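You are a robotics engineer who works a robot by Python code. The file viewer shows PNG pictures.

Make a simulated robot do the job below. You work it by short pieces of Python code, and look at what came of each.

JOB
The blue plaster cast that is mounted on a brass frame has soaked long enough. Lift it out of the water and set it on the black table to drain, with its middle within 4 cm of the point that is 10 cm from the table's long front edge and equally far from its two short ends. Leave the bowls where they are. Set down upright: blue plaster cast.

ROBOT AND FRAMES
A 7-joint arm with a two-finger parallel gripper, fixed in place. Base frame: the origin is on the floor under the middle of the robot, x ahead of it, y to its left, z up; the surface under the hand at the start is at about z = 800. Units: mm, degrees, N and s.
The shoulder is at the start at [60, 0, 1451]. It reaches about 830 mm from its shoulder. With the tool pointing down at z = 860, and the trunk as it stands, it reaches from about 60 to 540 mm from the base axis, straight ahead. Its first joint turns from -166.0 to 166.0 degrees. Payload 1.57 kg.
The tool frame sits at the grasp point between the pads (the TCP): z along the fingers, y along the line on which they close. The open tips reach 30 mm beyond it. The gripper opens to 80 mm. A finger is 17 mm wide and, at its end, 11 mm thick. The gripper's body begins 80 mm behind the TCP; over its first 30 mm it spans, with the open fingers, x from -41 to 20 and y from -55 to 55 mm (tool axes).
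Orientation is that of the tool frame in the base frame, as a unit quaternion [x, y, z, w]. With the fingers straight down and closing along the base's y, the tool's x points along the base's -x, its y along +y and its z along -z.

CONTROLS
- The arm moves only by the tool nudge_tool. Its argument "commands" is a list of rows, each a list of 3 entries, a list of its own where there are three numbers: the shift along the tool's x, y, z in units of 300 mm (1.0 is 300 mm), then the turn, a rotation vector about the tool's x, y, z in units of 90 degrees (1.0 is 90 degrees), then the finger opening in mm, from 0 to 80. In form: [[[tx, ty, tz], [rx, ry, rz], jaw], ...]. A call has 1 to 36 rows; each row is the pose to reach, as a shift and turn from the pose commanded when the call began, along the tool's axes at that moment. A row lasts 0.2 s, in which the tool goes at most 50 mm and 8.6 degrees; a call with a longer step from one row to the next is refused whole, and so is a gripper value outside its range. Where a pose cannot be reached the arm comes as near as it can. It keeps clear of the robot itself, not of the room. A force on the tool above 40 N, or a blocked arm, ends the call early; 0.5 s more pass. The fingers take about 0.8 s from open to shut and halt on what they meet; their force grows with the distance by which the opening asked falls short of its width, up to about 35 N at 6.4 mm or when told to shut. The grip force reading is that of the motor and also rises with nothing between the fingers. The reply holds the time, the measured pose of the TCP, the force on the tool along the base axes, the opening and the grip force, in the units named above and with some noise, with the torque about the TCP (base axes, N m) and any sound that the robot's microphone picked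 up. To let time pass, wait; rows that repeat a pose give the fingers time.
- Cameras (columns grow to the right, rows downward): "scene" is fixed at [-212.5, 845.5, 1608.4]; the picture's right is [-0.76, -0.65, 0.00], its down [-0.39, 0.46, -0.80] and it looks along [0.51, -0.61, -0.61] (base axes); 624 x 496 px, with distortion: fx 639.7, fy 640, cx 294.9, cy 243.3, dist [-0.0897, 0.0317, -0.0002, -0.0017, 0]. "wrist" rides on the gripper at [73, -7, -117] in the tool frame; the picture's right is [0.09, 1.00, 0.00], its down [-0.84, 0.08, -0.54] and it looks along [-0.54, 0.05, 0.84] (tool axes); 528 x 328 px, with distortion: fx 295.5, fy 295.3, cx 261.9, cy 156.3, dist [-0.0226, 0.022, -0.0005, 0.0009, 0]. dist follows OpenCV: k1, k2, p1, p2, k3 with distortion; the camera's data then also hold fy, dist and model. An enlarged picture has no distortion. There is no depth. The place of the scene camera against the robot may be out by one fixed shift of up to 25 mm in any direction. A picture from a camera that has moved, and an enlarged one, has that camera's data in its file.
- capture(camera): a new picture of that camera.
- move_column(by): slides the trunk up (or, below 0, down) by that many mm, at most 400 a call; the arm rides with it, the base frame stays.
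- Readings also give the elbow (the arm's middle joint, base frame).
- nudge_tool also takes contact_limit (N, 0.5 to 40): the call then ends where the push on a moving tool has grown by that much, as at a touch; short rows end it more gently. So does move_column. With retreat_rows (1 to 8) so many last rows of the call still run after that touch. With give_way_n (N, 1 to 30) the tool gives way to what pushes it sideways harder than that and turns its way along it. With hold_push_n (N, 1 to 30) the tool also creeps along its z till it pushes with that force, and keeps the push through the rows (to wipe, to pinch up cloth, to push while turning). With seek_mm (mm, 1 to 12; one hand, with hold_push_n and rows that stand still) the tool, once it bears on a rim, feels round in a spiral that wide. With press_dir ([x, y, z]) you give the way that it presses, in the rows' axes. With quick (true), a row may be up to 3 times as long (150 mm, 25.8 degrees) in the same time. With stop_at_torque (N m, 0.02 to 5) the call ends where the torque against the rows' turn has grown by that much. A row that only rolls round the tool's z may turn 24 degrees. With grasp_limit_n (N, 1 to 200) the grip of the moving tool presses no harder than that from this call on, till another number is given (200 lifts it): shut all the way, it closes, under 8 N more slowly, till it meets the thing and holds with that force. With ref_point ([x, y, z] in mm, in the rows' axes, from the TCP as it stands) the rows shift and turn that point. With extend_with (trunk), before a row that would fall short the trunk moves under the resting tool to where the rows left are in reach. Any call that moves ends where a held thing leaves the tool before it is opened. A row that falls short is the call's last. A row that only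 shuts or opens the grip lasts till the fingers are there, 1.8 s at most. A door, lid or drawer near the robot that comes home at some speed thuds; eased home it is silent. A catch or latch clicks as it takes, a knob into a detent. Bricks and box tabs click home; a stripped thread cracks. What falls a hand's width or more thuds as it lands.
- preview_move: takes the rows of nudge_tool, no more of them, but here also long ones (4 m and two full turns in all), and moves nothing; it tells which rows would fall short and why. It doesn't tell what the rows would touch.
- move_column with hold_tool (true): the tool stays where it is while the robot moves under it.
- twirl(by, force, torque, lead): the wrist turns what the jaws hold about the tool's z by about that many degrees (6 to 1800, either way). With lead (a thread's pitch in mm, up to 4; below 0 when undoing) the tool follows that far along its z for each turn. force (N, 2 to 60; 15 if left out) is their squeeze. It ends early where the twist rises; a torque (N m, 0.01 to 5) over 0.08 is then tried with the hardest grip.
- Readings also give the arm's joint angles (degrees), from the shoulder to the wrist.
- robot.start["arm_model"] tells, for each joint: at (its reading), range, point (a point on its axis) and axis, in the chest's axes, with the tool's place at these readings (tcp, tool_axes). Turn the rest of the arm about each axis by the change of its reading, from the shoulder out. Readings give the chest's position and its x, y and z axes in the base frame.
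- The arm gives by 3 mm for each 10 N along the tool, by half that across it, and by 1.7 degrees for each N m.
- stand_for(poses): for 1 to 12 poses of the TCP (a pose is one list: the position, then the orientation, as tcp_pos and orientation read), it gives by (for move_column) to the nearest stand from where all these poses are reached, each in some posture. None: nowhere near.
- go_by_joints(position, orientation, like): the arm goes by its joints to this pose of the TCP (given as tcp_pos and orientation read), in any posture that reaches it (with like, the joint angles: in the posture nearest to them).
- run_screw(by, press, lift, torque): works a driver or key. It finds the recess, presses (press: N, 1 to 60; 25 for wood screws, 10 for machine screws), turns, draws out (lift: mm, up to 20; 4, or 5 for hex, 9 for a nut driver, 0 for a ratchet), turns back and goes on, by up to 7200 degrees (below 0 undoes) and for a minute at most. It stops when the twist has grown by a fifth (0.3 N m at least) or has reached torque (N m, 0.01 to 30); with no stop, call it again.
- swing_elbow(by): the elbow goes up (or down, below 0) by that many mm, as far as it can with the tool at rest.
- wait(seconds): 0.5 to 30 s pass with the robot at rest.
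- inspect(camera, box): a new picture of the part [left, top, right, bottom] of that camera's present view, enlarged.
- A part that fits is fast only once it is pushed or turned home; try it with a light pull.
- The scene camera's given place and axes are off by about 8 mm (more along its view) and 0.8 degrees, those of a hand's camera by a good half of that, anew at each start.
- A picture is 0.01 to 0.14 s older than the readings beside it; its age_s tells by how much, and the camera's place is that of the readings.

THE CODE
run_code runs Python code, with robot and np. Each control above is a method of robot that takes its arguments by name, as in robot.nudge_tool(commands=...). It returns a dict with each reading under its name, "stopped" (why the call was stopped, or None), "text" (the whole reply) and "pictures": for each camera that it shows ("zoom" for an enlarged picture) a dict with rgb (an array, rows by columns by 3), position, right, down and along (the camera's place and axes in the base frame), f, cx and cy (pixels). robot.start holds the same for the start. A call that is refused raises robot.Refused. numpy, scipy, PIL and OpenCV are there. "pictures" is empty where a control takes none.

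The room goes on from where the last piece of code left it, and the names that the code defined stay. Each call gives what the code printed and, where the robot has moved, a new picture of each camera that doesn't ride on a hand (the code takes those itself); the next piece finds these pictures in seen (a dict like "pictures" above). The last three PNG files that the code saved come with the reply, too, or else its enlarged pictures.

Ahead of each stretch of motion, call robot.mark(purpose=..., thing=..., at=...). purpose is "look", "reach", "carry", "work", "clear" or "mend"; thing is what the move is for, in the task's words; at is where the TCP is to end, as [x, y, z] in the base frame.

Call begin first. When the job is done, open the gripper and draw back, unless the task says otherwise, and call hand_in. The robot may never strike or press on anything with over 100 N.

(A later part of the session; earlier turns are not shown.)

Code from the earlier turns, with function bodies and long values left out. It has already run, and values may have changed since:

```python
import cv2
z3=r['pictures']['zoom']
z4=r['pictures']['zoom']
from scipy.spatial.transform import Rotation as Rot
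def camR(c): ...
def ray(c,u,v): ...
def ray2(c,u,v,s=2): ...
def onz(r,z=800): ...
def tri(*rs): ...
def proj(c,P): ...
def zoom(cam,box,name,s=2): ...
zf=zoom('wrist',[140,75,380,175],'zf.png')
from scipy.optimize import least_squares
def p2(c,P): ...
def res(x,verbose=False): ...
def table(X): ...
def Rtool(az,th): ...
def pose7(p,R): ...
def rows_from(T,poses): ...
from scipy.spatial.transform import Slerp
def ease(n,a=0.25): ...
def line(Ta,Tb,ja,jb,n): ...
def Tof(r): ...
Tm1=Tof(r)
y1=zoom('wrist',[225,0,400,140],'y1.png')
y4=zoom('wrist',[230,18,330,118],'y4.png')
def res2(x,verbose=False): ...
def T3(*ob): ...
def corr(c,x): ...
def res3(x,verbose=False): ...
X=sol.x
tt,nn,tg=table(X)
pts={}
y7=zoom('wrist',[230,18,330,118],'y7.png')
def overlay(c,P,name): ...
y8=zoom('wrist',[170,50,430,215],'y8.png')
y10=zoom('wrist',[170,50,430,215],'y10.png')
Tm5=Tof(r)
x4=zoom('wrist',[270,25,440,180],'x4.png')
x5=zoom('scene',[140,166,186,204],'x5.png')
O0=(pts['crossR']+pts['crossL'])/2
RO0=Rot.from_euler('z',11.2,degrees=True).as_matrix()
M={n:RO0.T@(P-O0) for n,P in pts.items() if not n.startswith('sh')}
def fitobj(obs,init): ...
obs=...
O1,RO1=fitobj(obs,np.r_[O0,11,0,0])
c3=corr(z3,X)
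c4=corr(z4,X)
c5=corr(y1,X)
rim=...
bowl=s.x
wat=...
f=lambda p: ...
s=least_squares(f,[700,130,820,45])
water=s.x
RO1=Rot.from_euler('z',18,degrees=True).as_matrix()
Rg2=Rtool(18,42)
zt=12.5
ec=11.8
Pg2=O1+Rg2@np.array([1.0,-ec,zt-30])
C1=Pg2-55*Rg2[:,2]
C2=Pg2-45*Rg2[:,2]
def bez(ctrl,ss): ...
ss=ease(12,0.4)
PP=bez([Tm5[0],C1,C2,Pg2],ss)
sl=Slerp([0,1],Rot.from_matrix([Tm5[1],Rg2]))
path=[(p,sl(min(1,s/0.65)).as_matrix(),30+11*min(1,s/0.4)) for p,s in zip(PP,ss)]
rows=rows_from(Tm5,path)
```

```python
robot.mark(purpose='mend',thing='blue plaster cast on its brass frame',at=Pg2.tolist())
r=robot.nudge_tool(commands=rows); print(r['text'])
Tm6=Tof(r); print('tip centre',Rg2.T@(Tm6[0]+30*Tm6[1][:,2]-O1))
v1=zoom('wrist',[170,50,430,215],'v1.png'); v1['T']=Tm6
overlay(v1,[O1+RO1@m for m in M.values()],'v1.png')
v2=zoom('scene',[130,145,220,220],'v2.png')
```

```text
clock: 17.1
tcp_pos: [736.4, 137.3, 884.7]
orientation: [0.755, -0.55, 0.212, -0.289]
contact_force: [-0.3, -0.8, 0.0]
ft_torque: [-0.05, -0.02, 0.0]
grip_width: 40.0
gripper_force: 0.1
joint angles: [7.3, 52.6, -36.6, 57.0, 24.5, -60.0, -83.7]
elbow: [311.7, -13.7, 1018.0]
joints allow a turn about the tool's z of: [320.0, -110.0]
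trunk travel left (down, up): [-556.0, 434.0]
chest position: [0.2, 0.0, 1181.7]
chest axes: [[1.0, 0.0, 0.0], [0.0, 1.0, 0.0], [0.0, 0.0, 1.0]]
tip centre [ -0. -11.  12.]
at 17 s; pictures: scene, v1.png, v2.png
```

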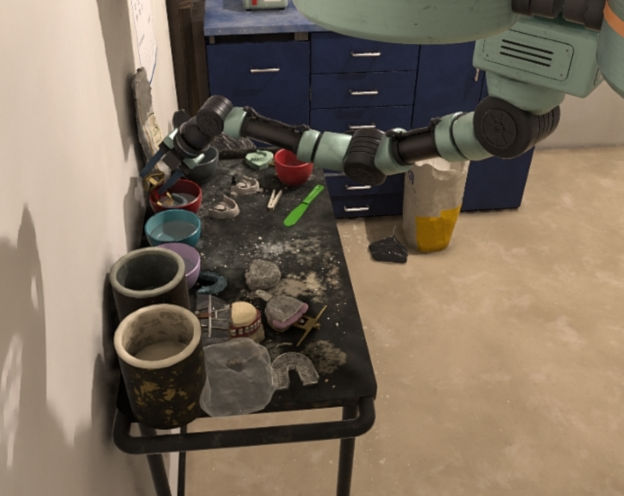

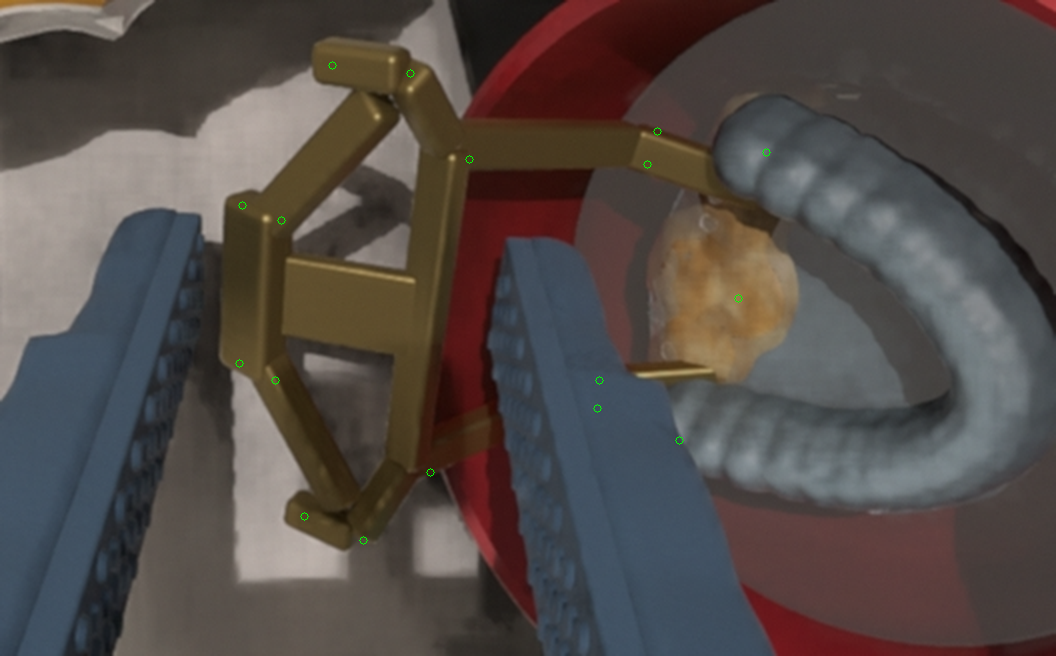

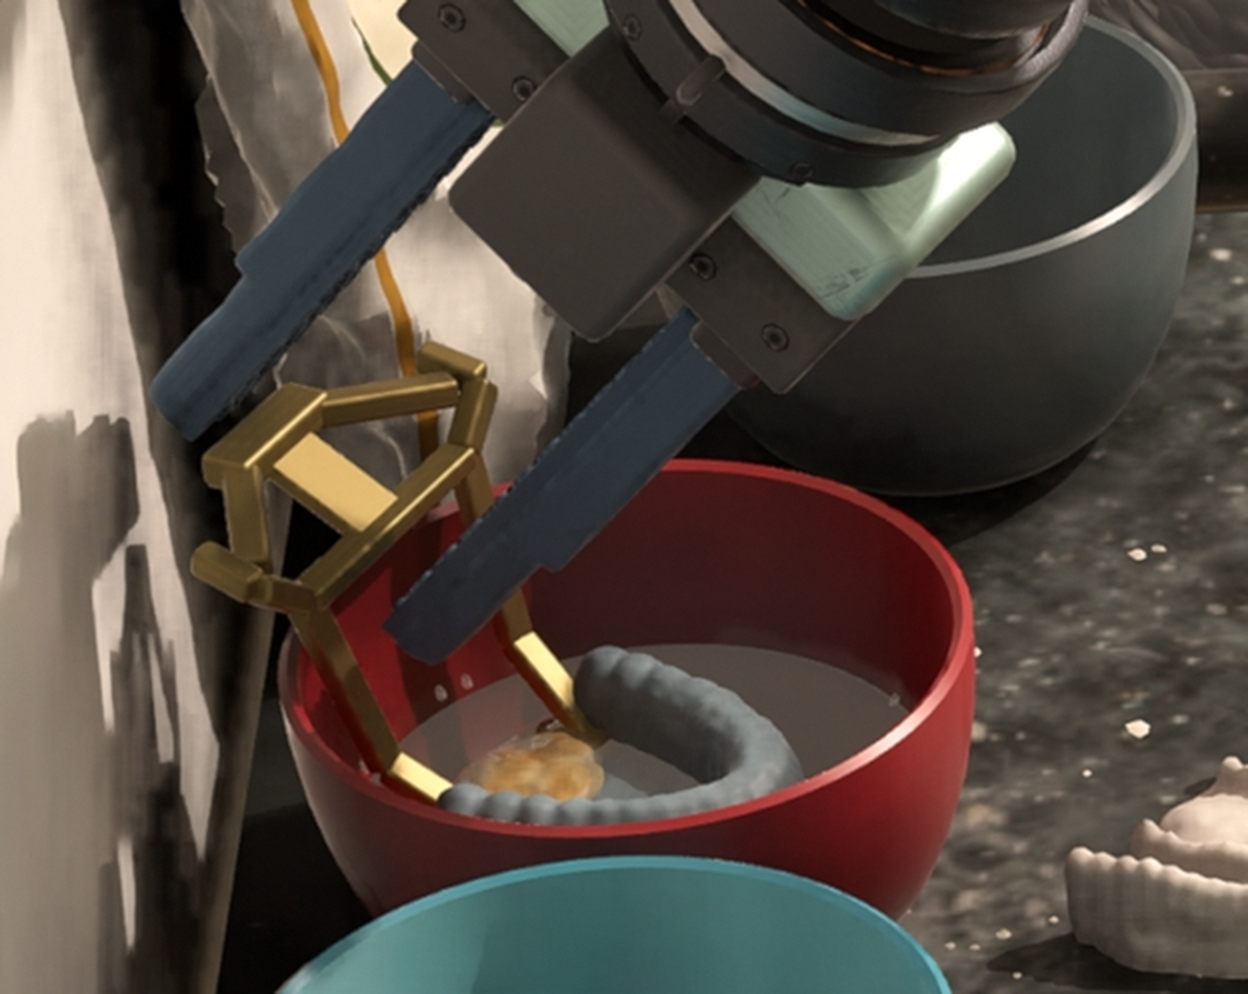

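```python
cc=corr(y4,X); HE=(Tm1[1].T@(cc['position']-Tm1[0]),Tm1[1].T@camR(cc))
def toolcam(c):
    return dict(position=HE[0],right=HE[1][:,0],down=HE[1][:,1],along=HE[1][:,2],f=c['f'],cx=c['cx'],cy=c['cy'])
for c in (zf,y4,y7,y8,y10,x4,v1): print(c['T'][1].T@(c['position']-c['T'][0]))
def fit_tool(wobs,sobs,T,init=(0,10,18,0,0,0)):
    Rn=Rg2.T@RO1
    def f(p):
        R=Rn@Rot.from_euler('ZYX',p[3:6],degrees=True).as_matrix()
        e=[p2(toolcam(c),p[:3]+R@M[n])[0]-uv for c,n,uv in wobs]
        e+=[p2(corr(c,X),T[0]+p[6:9]+T[1]@(p[:3]+R@M[n]))[0]-uv for c,n,uv in sobs]
        return np.concatenate(e+[p[6:9]*2])
    s=least_squares(f,np.r_[init,0,0,0],loss='soft_l1',f_scale=3); R=Rn@Rot.from_euler('ZYX',s.x[3:6],degrees=True).as_matrix()
    print('in tool',s.x,'rms',round(np.sqrt(np.mean(s.fun**2)),1),'world ypr',Rot.from_matrix(T[1]@R).as_euler('ZYX',degrees=True),'A,B',[s.x[:3]+R@np.array(q) for q in ([-0.7,0,-4.3],[26.7,0,13.6])])
    return s.x[:3],R
fit_tool([(v1,'topR',(269,219)),(v1,'crossR',(455,156)),(v1,'kneeRo',(644,129)),(v1,'kneeRi',(634,163)),(v1,'topRback',(230,201)),(v1,'topLback',(225,357))],
 [(v2,'topR',(323,395)),(v2,'topL',(248,464)),(v2,'crossR',(470,452)),(v2,'crossL',(319,592)),(v2,'kneeRo',(528,631)),(v2,'kneeLi',(401,754))],Tm6)
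print(p2(corr(v2,X),[Tm6[0]+Tm6[1]@np.array([-8,s*20.7,29.7]) for s in (-1,1)]),'seen (192,441),(384,629)')
print(p2(toolcam(v1),[np.array([8,s*20.7,29.7]) for s in (-1,1)]),'seen (201,215),(507,238)')
```

```text
[  73.1   -6.7 -118.5]
[  73.5   -6.2 -119.1]
[  73.6   -6.2 -119. ]
[  72.5   -6.3 -116.5]
[  73.1   -5.2 -117. ]
[  72.8   -7.1 -118.2]
[  73.6   -8.7 -118. ]
in tool [ 0.  11.5 18.   0.2 -0.3  0.5  0.4  0.2  0.3] rms 1.1 world ypr [18.  -0.3  0.3] A,B [array([ 0. , 14.9, 20.7]), array([  0. , -17.5,  25.6])]
[[191.2 442.1]
 [379.4 624.7]] seen (192,441),(384,629)
[[201.6 214. ]
 [504.  238.1]] seen (201,215),(507,238)
at 17 s; pictures: none, as the robot has not moved
```

```python
robot.mark(purpose='mend',thing='blue plaster cast on its brass frame',at=(Tm6[0]+5.8*Tm6[1][:,2]).tolist())
r=robot.nudge_tool(commands=[[[0.4/300,0,3/300],[0,0,0],37],[[0.7/300,0,5.8/300],[0,0,0],37]],contact_limit=4); print(r['text'])
if not r['stopped']:
    r=robot.nudge_tool(commands=[[[0,0,0],[0,0,0],0]],grasp_limit_n=33); print(r['text'])
Tm7=Tof(r)
v3=zoom('wrist',[170,50,430,215],'v3.png'); v3['T']=Tm7
v4=zoom('scene',[130,145,220,220],'v4.png')
```

```text
clock: 18.0
tcp_pos: [741.0, 137.9, 881.2]
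orientation: [0.755, -0.55, 0.212, -0.289]
contact_force: [0.5, -0.9, 0.1]
ft_torque: [0.02, -0.01, 0.02]
grip_width: 36.9
gripper_force: 0.1
joint angles: [6.6, 53.2, -36.4, 54.6, 24.8, -58.6, -84.1]
elbow: [314.3, -9.4, 1021.5]
joints allow a turn about the tool's z of: [320.0, -100.0]
trunk travel left (down, up): [-556.0, 434.0]
chest position: [0.2, 0.0, 1181.7]
chest axes: [[1.0, 0.0, 0.0], [0.0, 1.0, 0.0], [0.0, 0.0, 1.0]]
clock: 18.7
tcp_pos: [741.1, 137.6, 882.7]
orientation: [0.754, -0.55, 0.212, -0.29]
contact_force: [0.4, -0.4, 1.4]
mean force: [0.06, 0.17, 0.67]
ft_torque: [0.06, 0.04, 0.03]
grip_width: 30.8
gripper_force: 35.0
joint angles: [6.6, 53.3, -36.4, 54.6, 24.8, -58.5, -84.1]
elbow: [316.1, -9.6, 1021.3]
joints allow a turn about the tool's z of: [320.0, -100.0]
trunk travel left (down, up): [-556.0, 434.0]
chest position: [-0.1, 0.0, 1182.3]
chest axes: [[1.0, 0.0, 0.0002], [0.0, 1.0, 0.0], [-0.0002, 0.0, 1.0]]
at 19 s; pictures: scene, v3.png, v4.png
```

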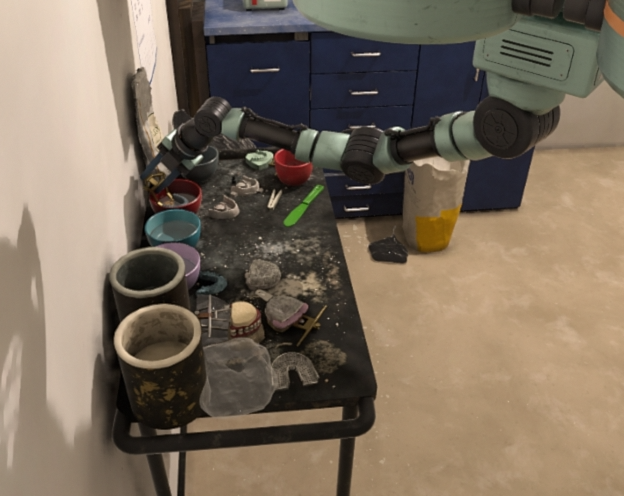

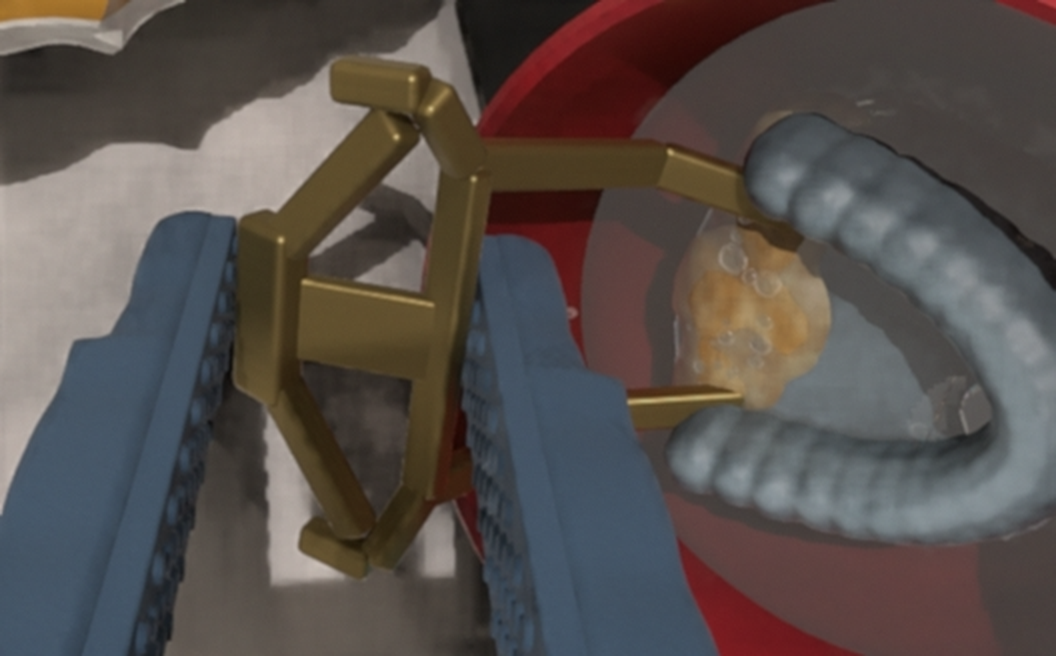

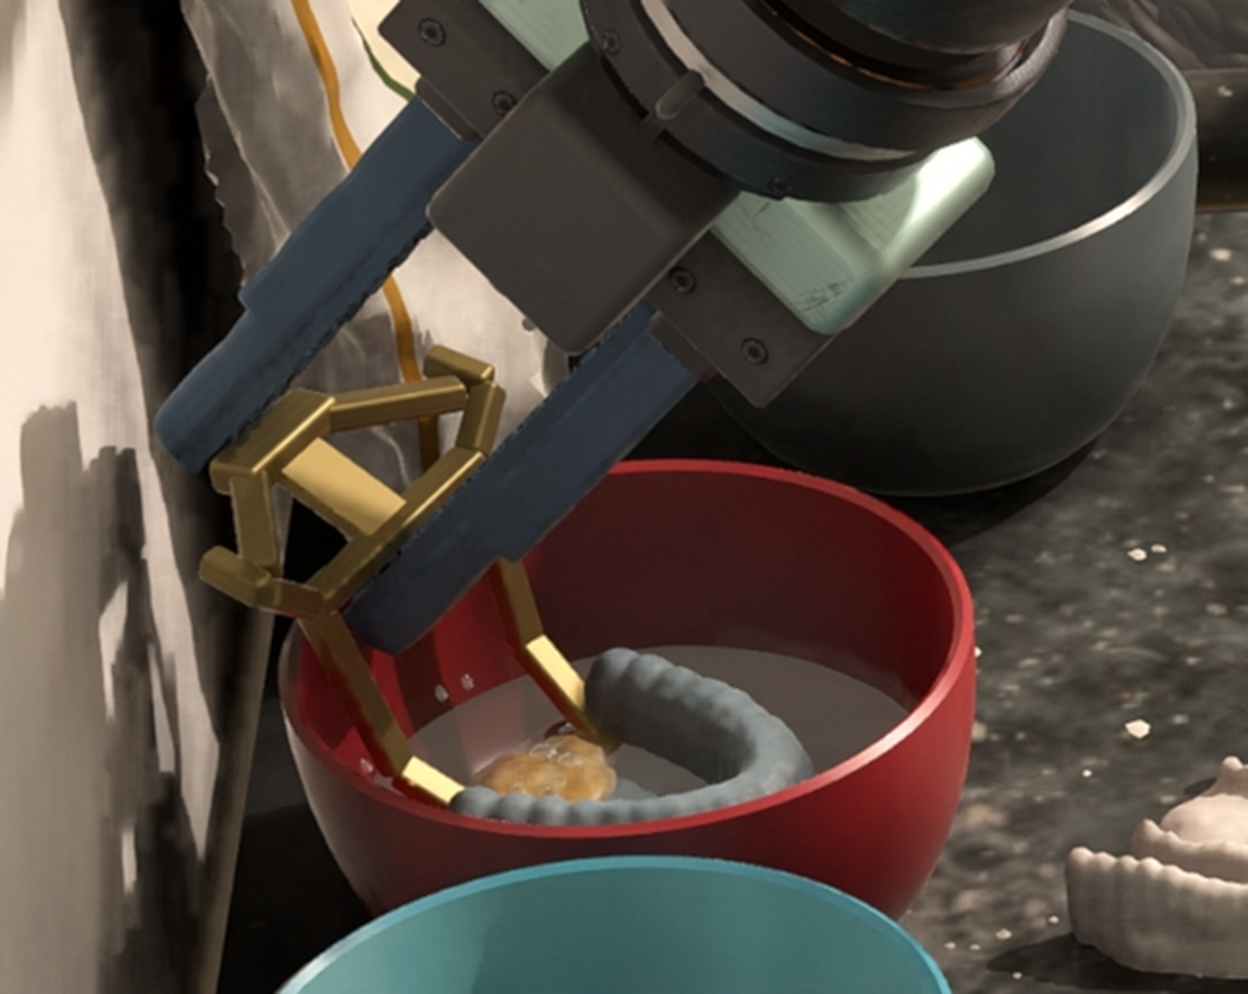

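```python
Tl=(Tm7[0]+np.array([-1.5,-0.5,8.]),Tm7[1])
robot.mark(purpose='carry',thing='blue plaster cast',at=Tl[0].tolist())
r=robot.nudge_tool(commands=rows_from(Tm7,line(Tm7,Tl,0,0,3))); print(r['text'])
Tm8=Tof(r)
v5=zoom('wrist',[170,50,430,215],'v5.png'); v5['T']=Tm8
v6=zoom('scene',[130,145,220,220],'v6.png')
ref=[('topR',(282,240)),('crossR',(476,178)),('kneeRo',(670,149)),('kneeRi',(659,185)),('topRback',(243,222)),('topLback',(238,381))]
G0=fit_tool([(v3,n,uv) for n,uv in ref],
 [(v4,'topR',(331,401)),(v4,'topL',(256,470)),(v4,'crossR',(480,455)),(v4,'crossL',(328,596)),(v4,'kneeRo',(543,635)),(v4,'kneeLi',(415,757))],Tm7)
```

```text
clock: 19.9
tcp_pos: [739.2, 137.8, 890.1]
orientation: [0.755, -0.55, 0.21, -0.288]
contact_force: [-0.2, 0.7, -1.0]
ft_torque: [0.04, -0.02, -0.01]
grip_width: 30.7
gripper_force: 35.1
joint angles: [6.8, 53.5, -36.4, 55.7, 24.8, -59.8, -83.9]
elbow: [315.4, -9.3, 1022.9]
joints allow a turn about the tool's z of: [320.0, -100.0]
trunk travel left (down, up): [-556.0, 434.0]
chest position: [0.2, 0.0, 1182.2]
chest axes: [[1.0, 0.0, -0.0001], [0.0, 1.0, 0.0], [0.0001, 0.0, 1.0]]
in tool [-0.6 13.6 12.5  0.3  1.1  0.3 -0.5  0.1 -0.9] rms 0.9 world ypr [18.1  1.   0.2] A,B [array([-0.6, 17. , 15.2]), array([ -0.7, -15.2,  20.9])]
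at 20 s; pictures: scene, v5.png, v6.png
```

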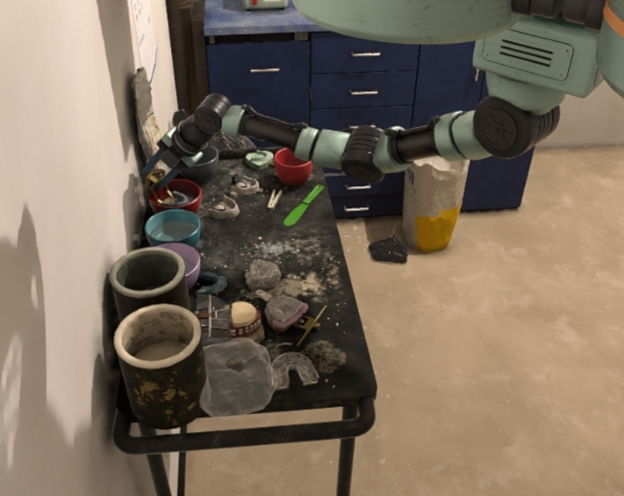

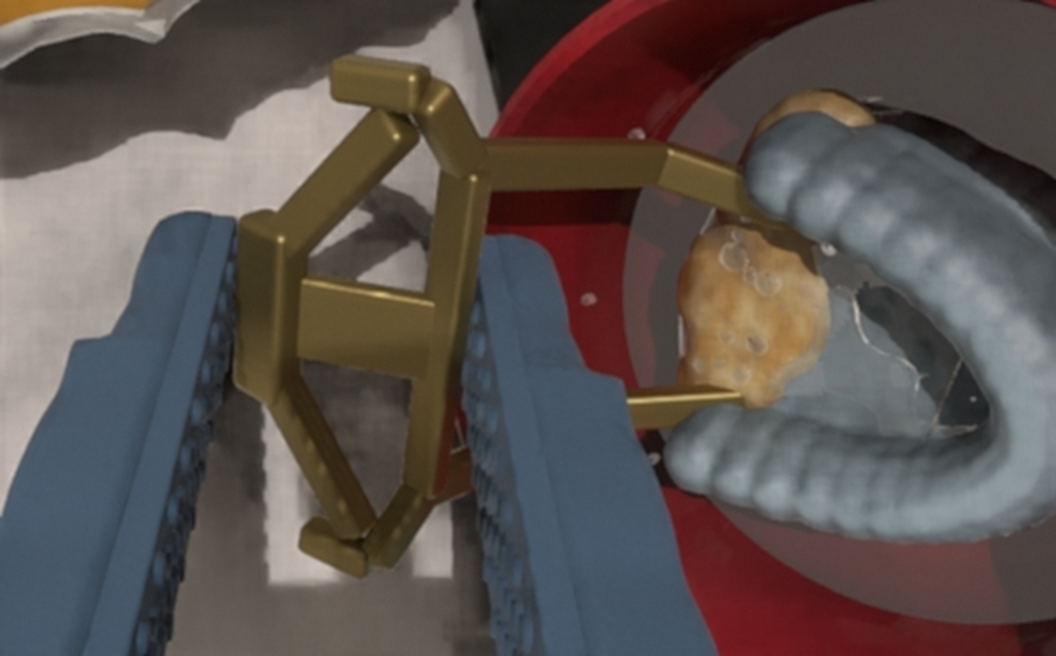

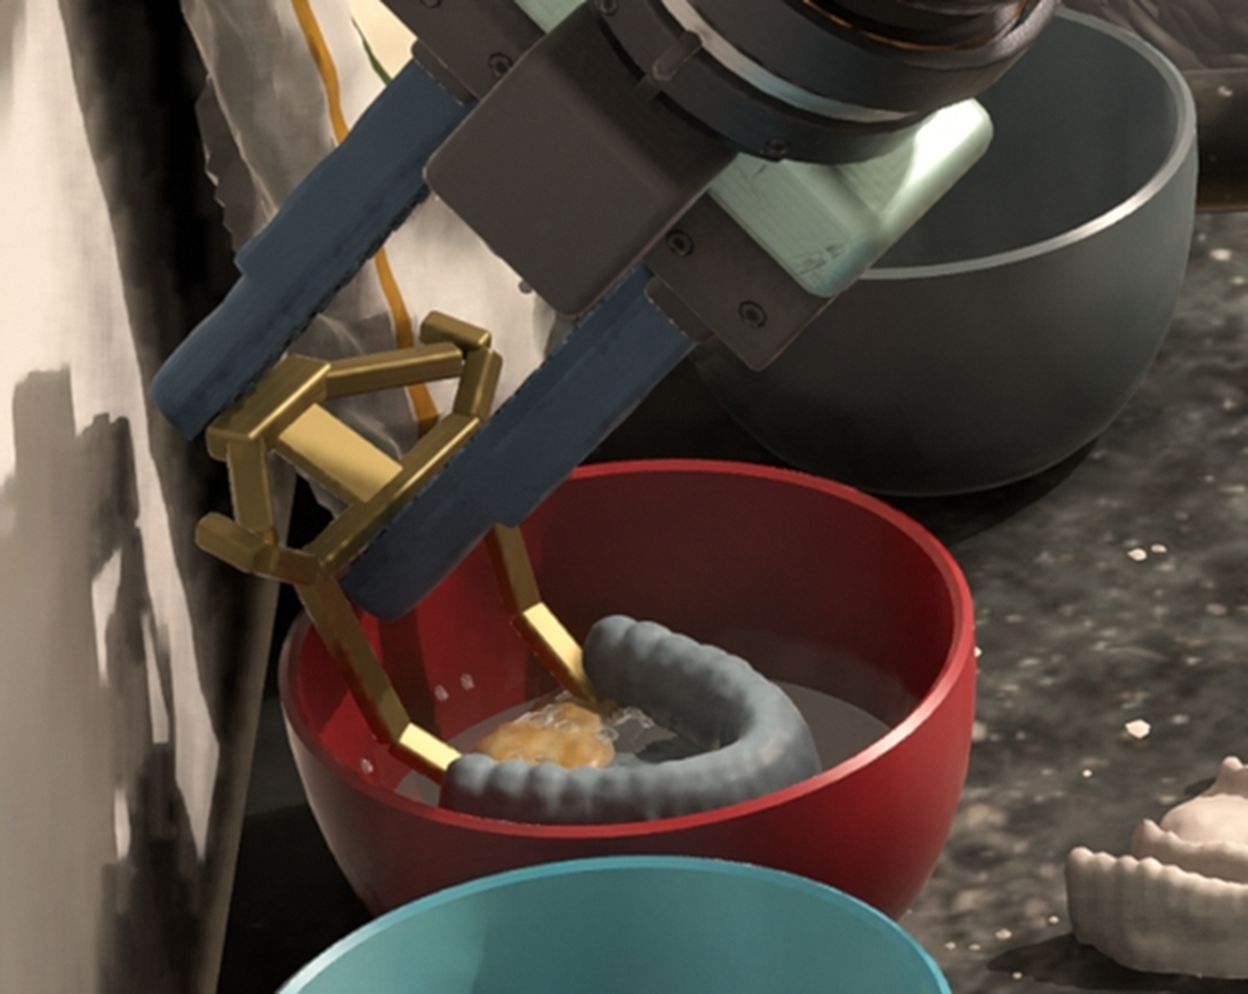

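```python
def track(a,b,P,h=14):
    A=cv2.cvtColor(cv2.resize(a['rgb'],None,fx=2,fy=2,interpolation=cv2.INTER_CUBIC),cv2.COLOR_RGB2GRAY); B=cv2.cvtColor(cv2.resize(b['rgb'],None,fx=2,fy=2,interpolation=cv2.INTER_CUBIC),cv2.COLOR_RGB2GRAY)
    out=[]
    for u,v in P:
        m=cv2.matchTemplate(B[v-h-25:v+h+26,u-h-25:u+h+26],A[v-h:v+h+1,u-h:u+h+1],cv2.TM_CCOEFF_NORMED); _,q,_,l=cv2.minMaxLoc(m); out.append((l[0]-25,l[1]-25,round(q,2)))
    return out
TP=[(282,245),(420,85),(665,168),(725,398),(815,200),(765,480)]
Tl=(Tm8[0]+np.array([-2,-0.6,24.]),Tm8[1])
robot.mark(purpose='carry',thing='blue plaster cast',at=Tl[0].tolist())
r=robot.nudge_tool(commands=rows_from(Tm8,line(Tm8,Tl,0,0,6))); print(r['text'])
v7a=robot.inspect(camera='wrist',box=[170,50,430,215])['pictures']['zoom']
if not r['stopped']:
    r=robot.wait(seconds=2); print(r['text'])
Tm9=Tof(r)
v7=zoom('wrist',[170,50,430,215],'v7.png'); v7['T']=Tm9
v8=zoom('scene',[130,145,220,220],'v8.png')
v9=zoom('wrist',[280,50,470,190],'v9.png'); v9['T']=Tm9
print(track(v3,v5,TP)); print(track(v5,v7a,TP)); print(track(v7a,v7,TP))
```

```text
clock: 21.6
tcp_pos: [737.8, 137.9, 914.3]
orientation: [0.754, -0.55, 0.212, -0.289]
contact_force: [0.5, -0.1, -0.7]
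ft_torque: [-0.03, -0.04, -0.03]
grip_width: 30.7
gripper_force: 34.3
joint angles: [7.4, 54.4, -36.1, 59.2, 24.9, -63.7, -83.2]
elbow: [317.2, -17.0, 1024.2]
joints allow a turn about the tool's z of: [320.0, -110.0]
trunk travel left (down, up): [-556.0, 434.0]
chest position: [0.2, 0.0, 1182.2]
chest axes: [[1.0, 0.0, -0.0002], [0.0, 1.0, 0.0], [0.0002, 0.0, 1.0]]
clock: 23.6
tcp_pos: [737.8, 137.9, 914.2]
orientation: [0.754, -0.55, 0.212, -0.289]
contact_force: [-1.1, 0.2, -0.7]
mean force: [0.0, 0.17, -0.98]
ft_torque: [0.0, -0.04, -0.04]
grip_width: 30.7
gripper_force: 34.6
joint angles: [7.4, 54.4, -36.1, 59.2, 24.9, -63.7, -83.2]
elbow: [317.2, -17.0, 1024.2]
trunk travel left (down, up): [-556.0, 434.0]
chest position: [0.2, 0.0, 1182.2]
chest axes: [[1.0, 0.0, -0.0001], [0.0, 1.0, 0.0], [0.0001, 0.0, 1.0]]
[(0, -1, 0.99), (0, 0, 0.99), (0, -1, 0.99), (-1, -1, 0.98), (0, -1, 0.98), (0, 0, 0.99)]
[(0, 0, 1.0), (0, 0, 0.99), (0, 0, 1.0), (-1, 0, 0.99), (3, -4, 0.92), (0, 0, 0.99)]
[(0, 0, 1.0), (0, 0, 1.0), (0, 0, 1.0), (0, 0, 0.99), (0, 0, 1.0), (0, 0, 1.0)]
at 24 s; pictures: scene, v7.png, v8.png, v9.png
```

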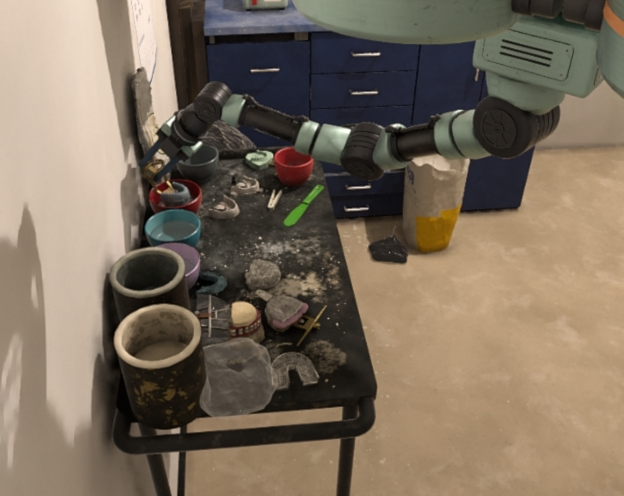

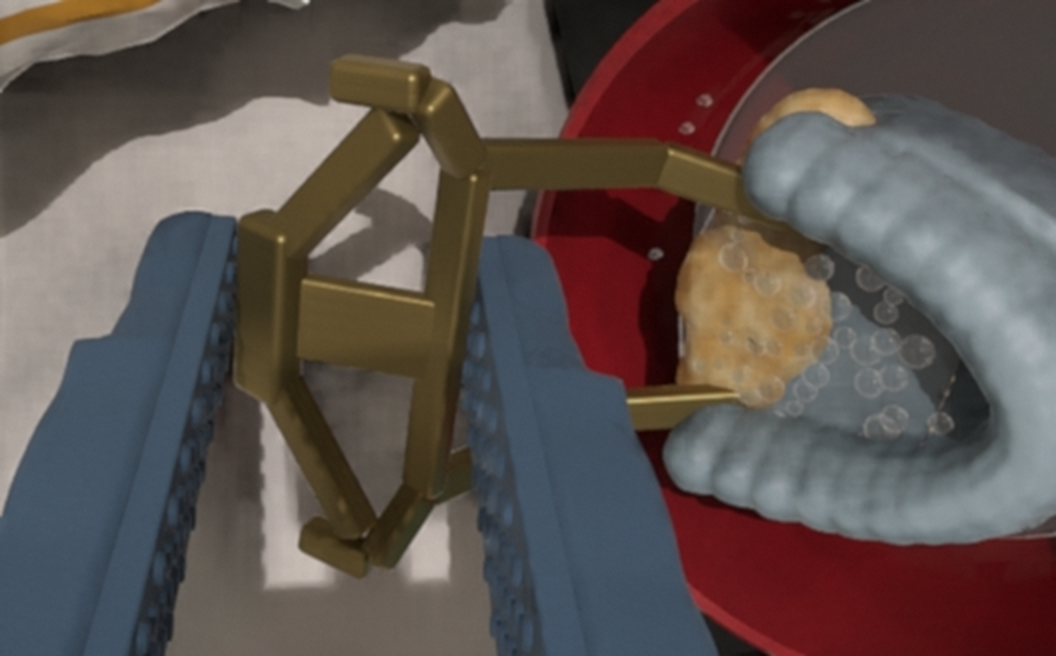

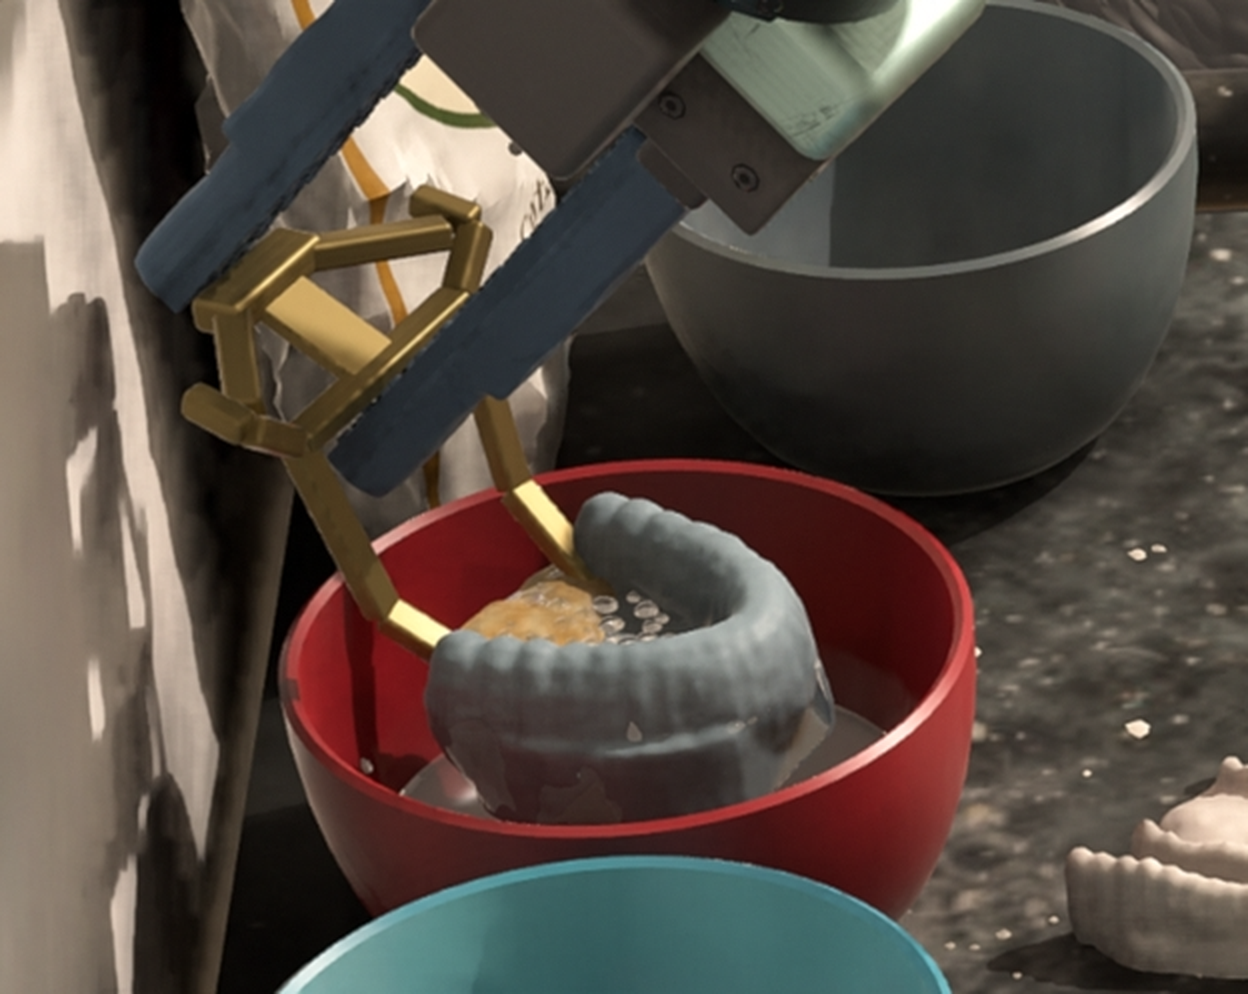

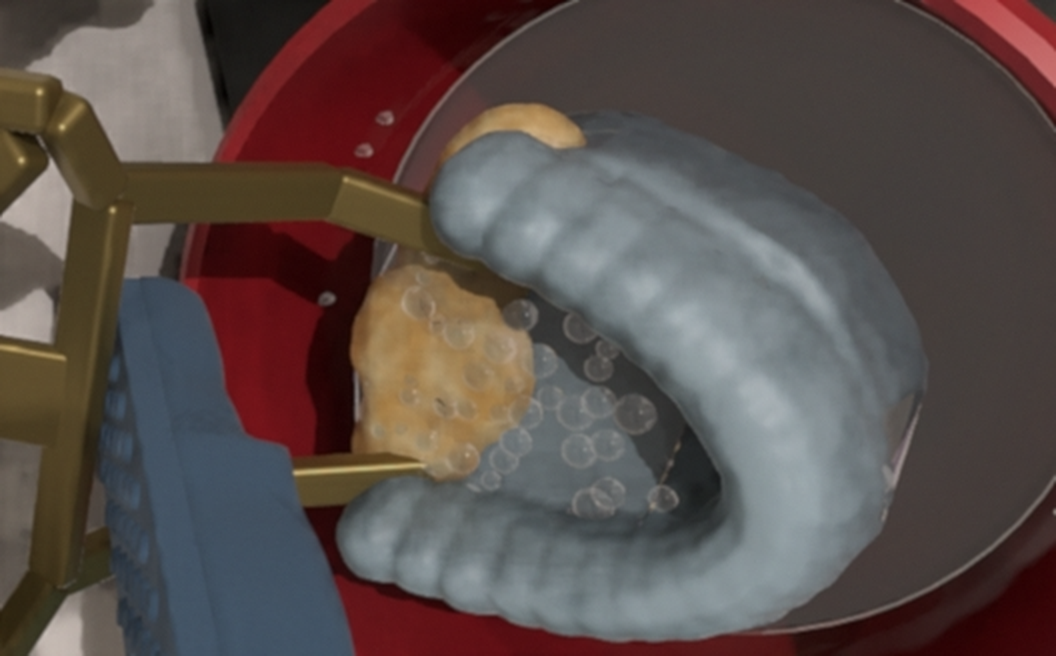

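```python
ROp=Rot.from_euler('z',15,degrees=True).as_matrix()
Rp=ROp@G0[1].T
Op=np.r_[tg,860.0]-ROp@np.array([-33,0,0])
Pp=Op-Rp@G0[0]; print('place TCP',Pp,'tilt',np.degrees(np.arccos(-Rp[2,2])))
Pa=Pp+[0,0,12]
ss=ease(24,0.35); P0=Tm9[0]
PP=bez([P0,P0+[0,0,62],P0+[-10,-2,78],Pa+[20,4,75],Pa+[0,0,50],Pa],ss); sl=Slerp([0,1],Rot.from_matrix([Tm9[1],Rp]))
path=[(p,sl(min(1,s)).as_matrix(),0) for p,s in zip(PP,ss)]
for p,R,j in path:
    b=p+R@(G0[0]+G0[1]@np.array([-72,0,-62])); print(p,'front bottom',b,round(np.linalg.norm(b[:2]-bowl[:2])))
rows=rows_from(Tm9,path); print(robot.preview_move(commands=rows)['text'])
q1=zoom('scene',[230,205,350,301],'q1.png')
foot=[np.r_[(Op+ROp@np.array([-43+30*np.cos(a),31*np.sin(a),0]))[:2],X[12]] for a in np.linspace(0,2*np.pi,30)]+[np.r_[tg,X[12]]]
overlay(q1,foot,'q1.png')
```

```text
place TCP [456.3  75.7 878.4] tilt 43.128915695595985
[737.8 137.9 915.6] front bottom [666.4 115.5 836.6] 35
[737.8 137.9 919.6] front bottom [666.3 115.5 840.6] 35
[737.5 137.8 926.5] front bottom [666.  115.5 847.4] 36
[736.2 137.5 935.9] front bottom [664.7 115.3 856.8] 37
[731.8 136.6 947.2] front bottom [660.4 114.5 868.1] 41
[721.5 134.3 957.7] front bottom [650.1 112.4 878.5] 52
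[705.7 130.8 964.8] front bottom [634.3 109.1 885.6] 68
[686.1 126.5 968.9] front bottom [614.8 105.  889.5] 88
[664.1 121.6 970.6] front bottom [592.8 100.4 891.2] 110
[641.7 116.6 970.6] front bottom [570.5  95.7 891.1] 133
[619.4 111.7 969.5] front bottom [548.2  91.  889.8] 156
[597.2 106.7 967.3] front bottom [526.   86.3 887.6] 179
[575.1 101.8 964.2] front bottom [503.9  81.6 884.4] 201
[553.1  97.  960.2] front bottom [481.9  77.  880.3] 224
[531.3  92.1 955.1] front bottom [460.1  72.4 875.1] 246
[510.1  87.4 948.6] front bottom [439.   68.  868.5] 267
[491.5  83.4 941. ] front bottom [420.5  64.1 860.9] 286
[476.5  80.1 932.3] front bottom [405.5  61.  852.1] 302
[465.7  77.7 922.3] front bottom [394.7  58.8 842. ] 313
[459.5  76.3 911.8] front bottom [388.5  57.6 831.5] 319
[457.1  75.8 902.6] front bottom [386.1  57.2 822.3] 321
[456.4  75.7 895.9] front bottom [385.4  57.1 815.5] 322
[456.3  75.7 891.8] front bottom [385.3  57.2 811.4] 322
[456.3  75.7 890.4] front bottom [385.3  57.2 810. ] 322
every row is in reach
at 24 s; pictures: scene, q1.png
```

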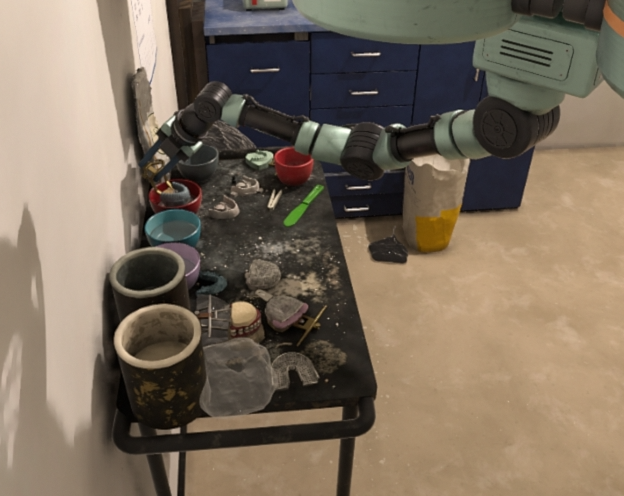

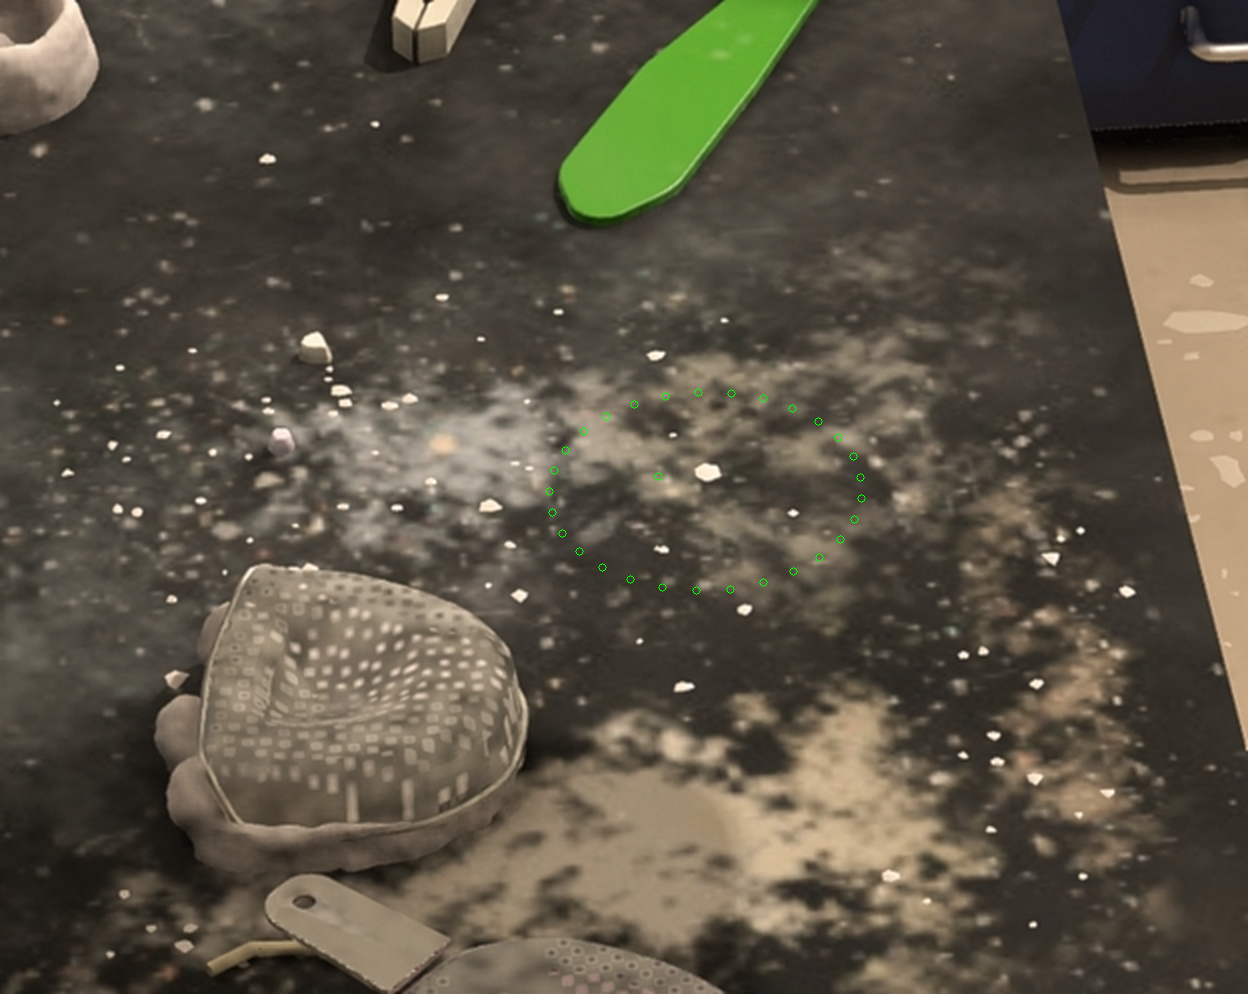

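```python
robot.mark(purpose='carry',thing='blue plaster cast',at=Pp.tolist())
r=robot.nudge_tool(commands=rows); print(r['text'])
Tm10=Tof(r)
u1=zoom('wrist',[170,50,430,215],'u1.png'); u1['T']=Tm10
u2=zoom('scene',[250,200,340,280],'u2.png')
u3=zoom('scene',[130,150,260,260],'u3.png')
print(track(v7,u1,TP))
```

```text
clock: 28.9
tcp_pos: [456.5, 74.0, 891.2]
orientation: [0.737, -0.567, 0.226, -0.291]
contact_force: [0.0, 0.1, -1.0]
ft_torque: [0.02, -0.06, -0.03]
grip_width: 30.7
gripper_force: 34.7
joint angles: [36.0, -6.8, -41.9, 136.1, 2.8, -88.5, -99.9]
elbow: [60.4, 23.7, 879.4]
joints allow a turn about the tool's z of: [330.0, -70.0]
trunk travel left (down, up): [-556.0, 434.0]
chest position: [0.2, 0.0, 1182.2]
chest axes: [[1.0, 0.0, -0.0001], [0.0, 1.0, 0.0], [0.0001, 0.0, 1.0]]
[(-1, 0, 0.97), (-1, -1, 0.8), (0, 0, 0.96), (-1, 0, 0.95), (-1, -3, 0.96), (1, -1, 0.98)]
at 29 s; pictures: scene, u1.png, u2.png, u3.png
```

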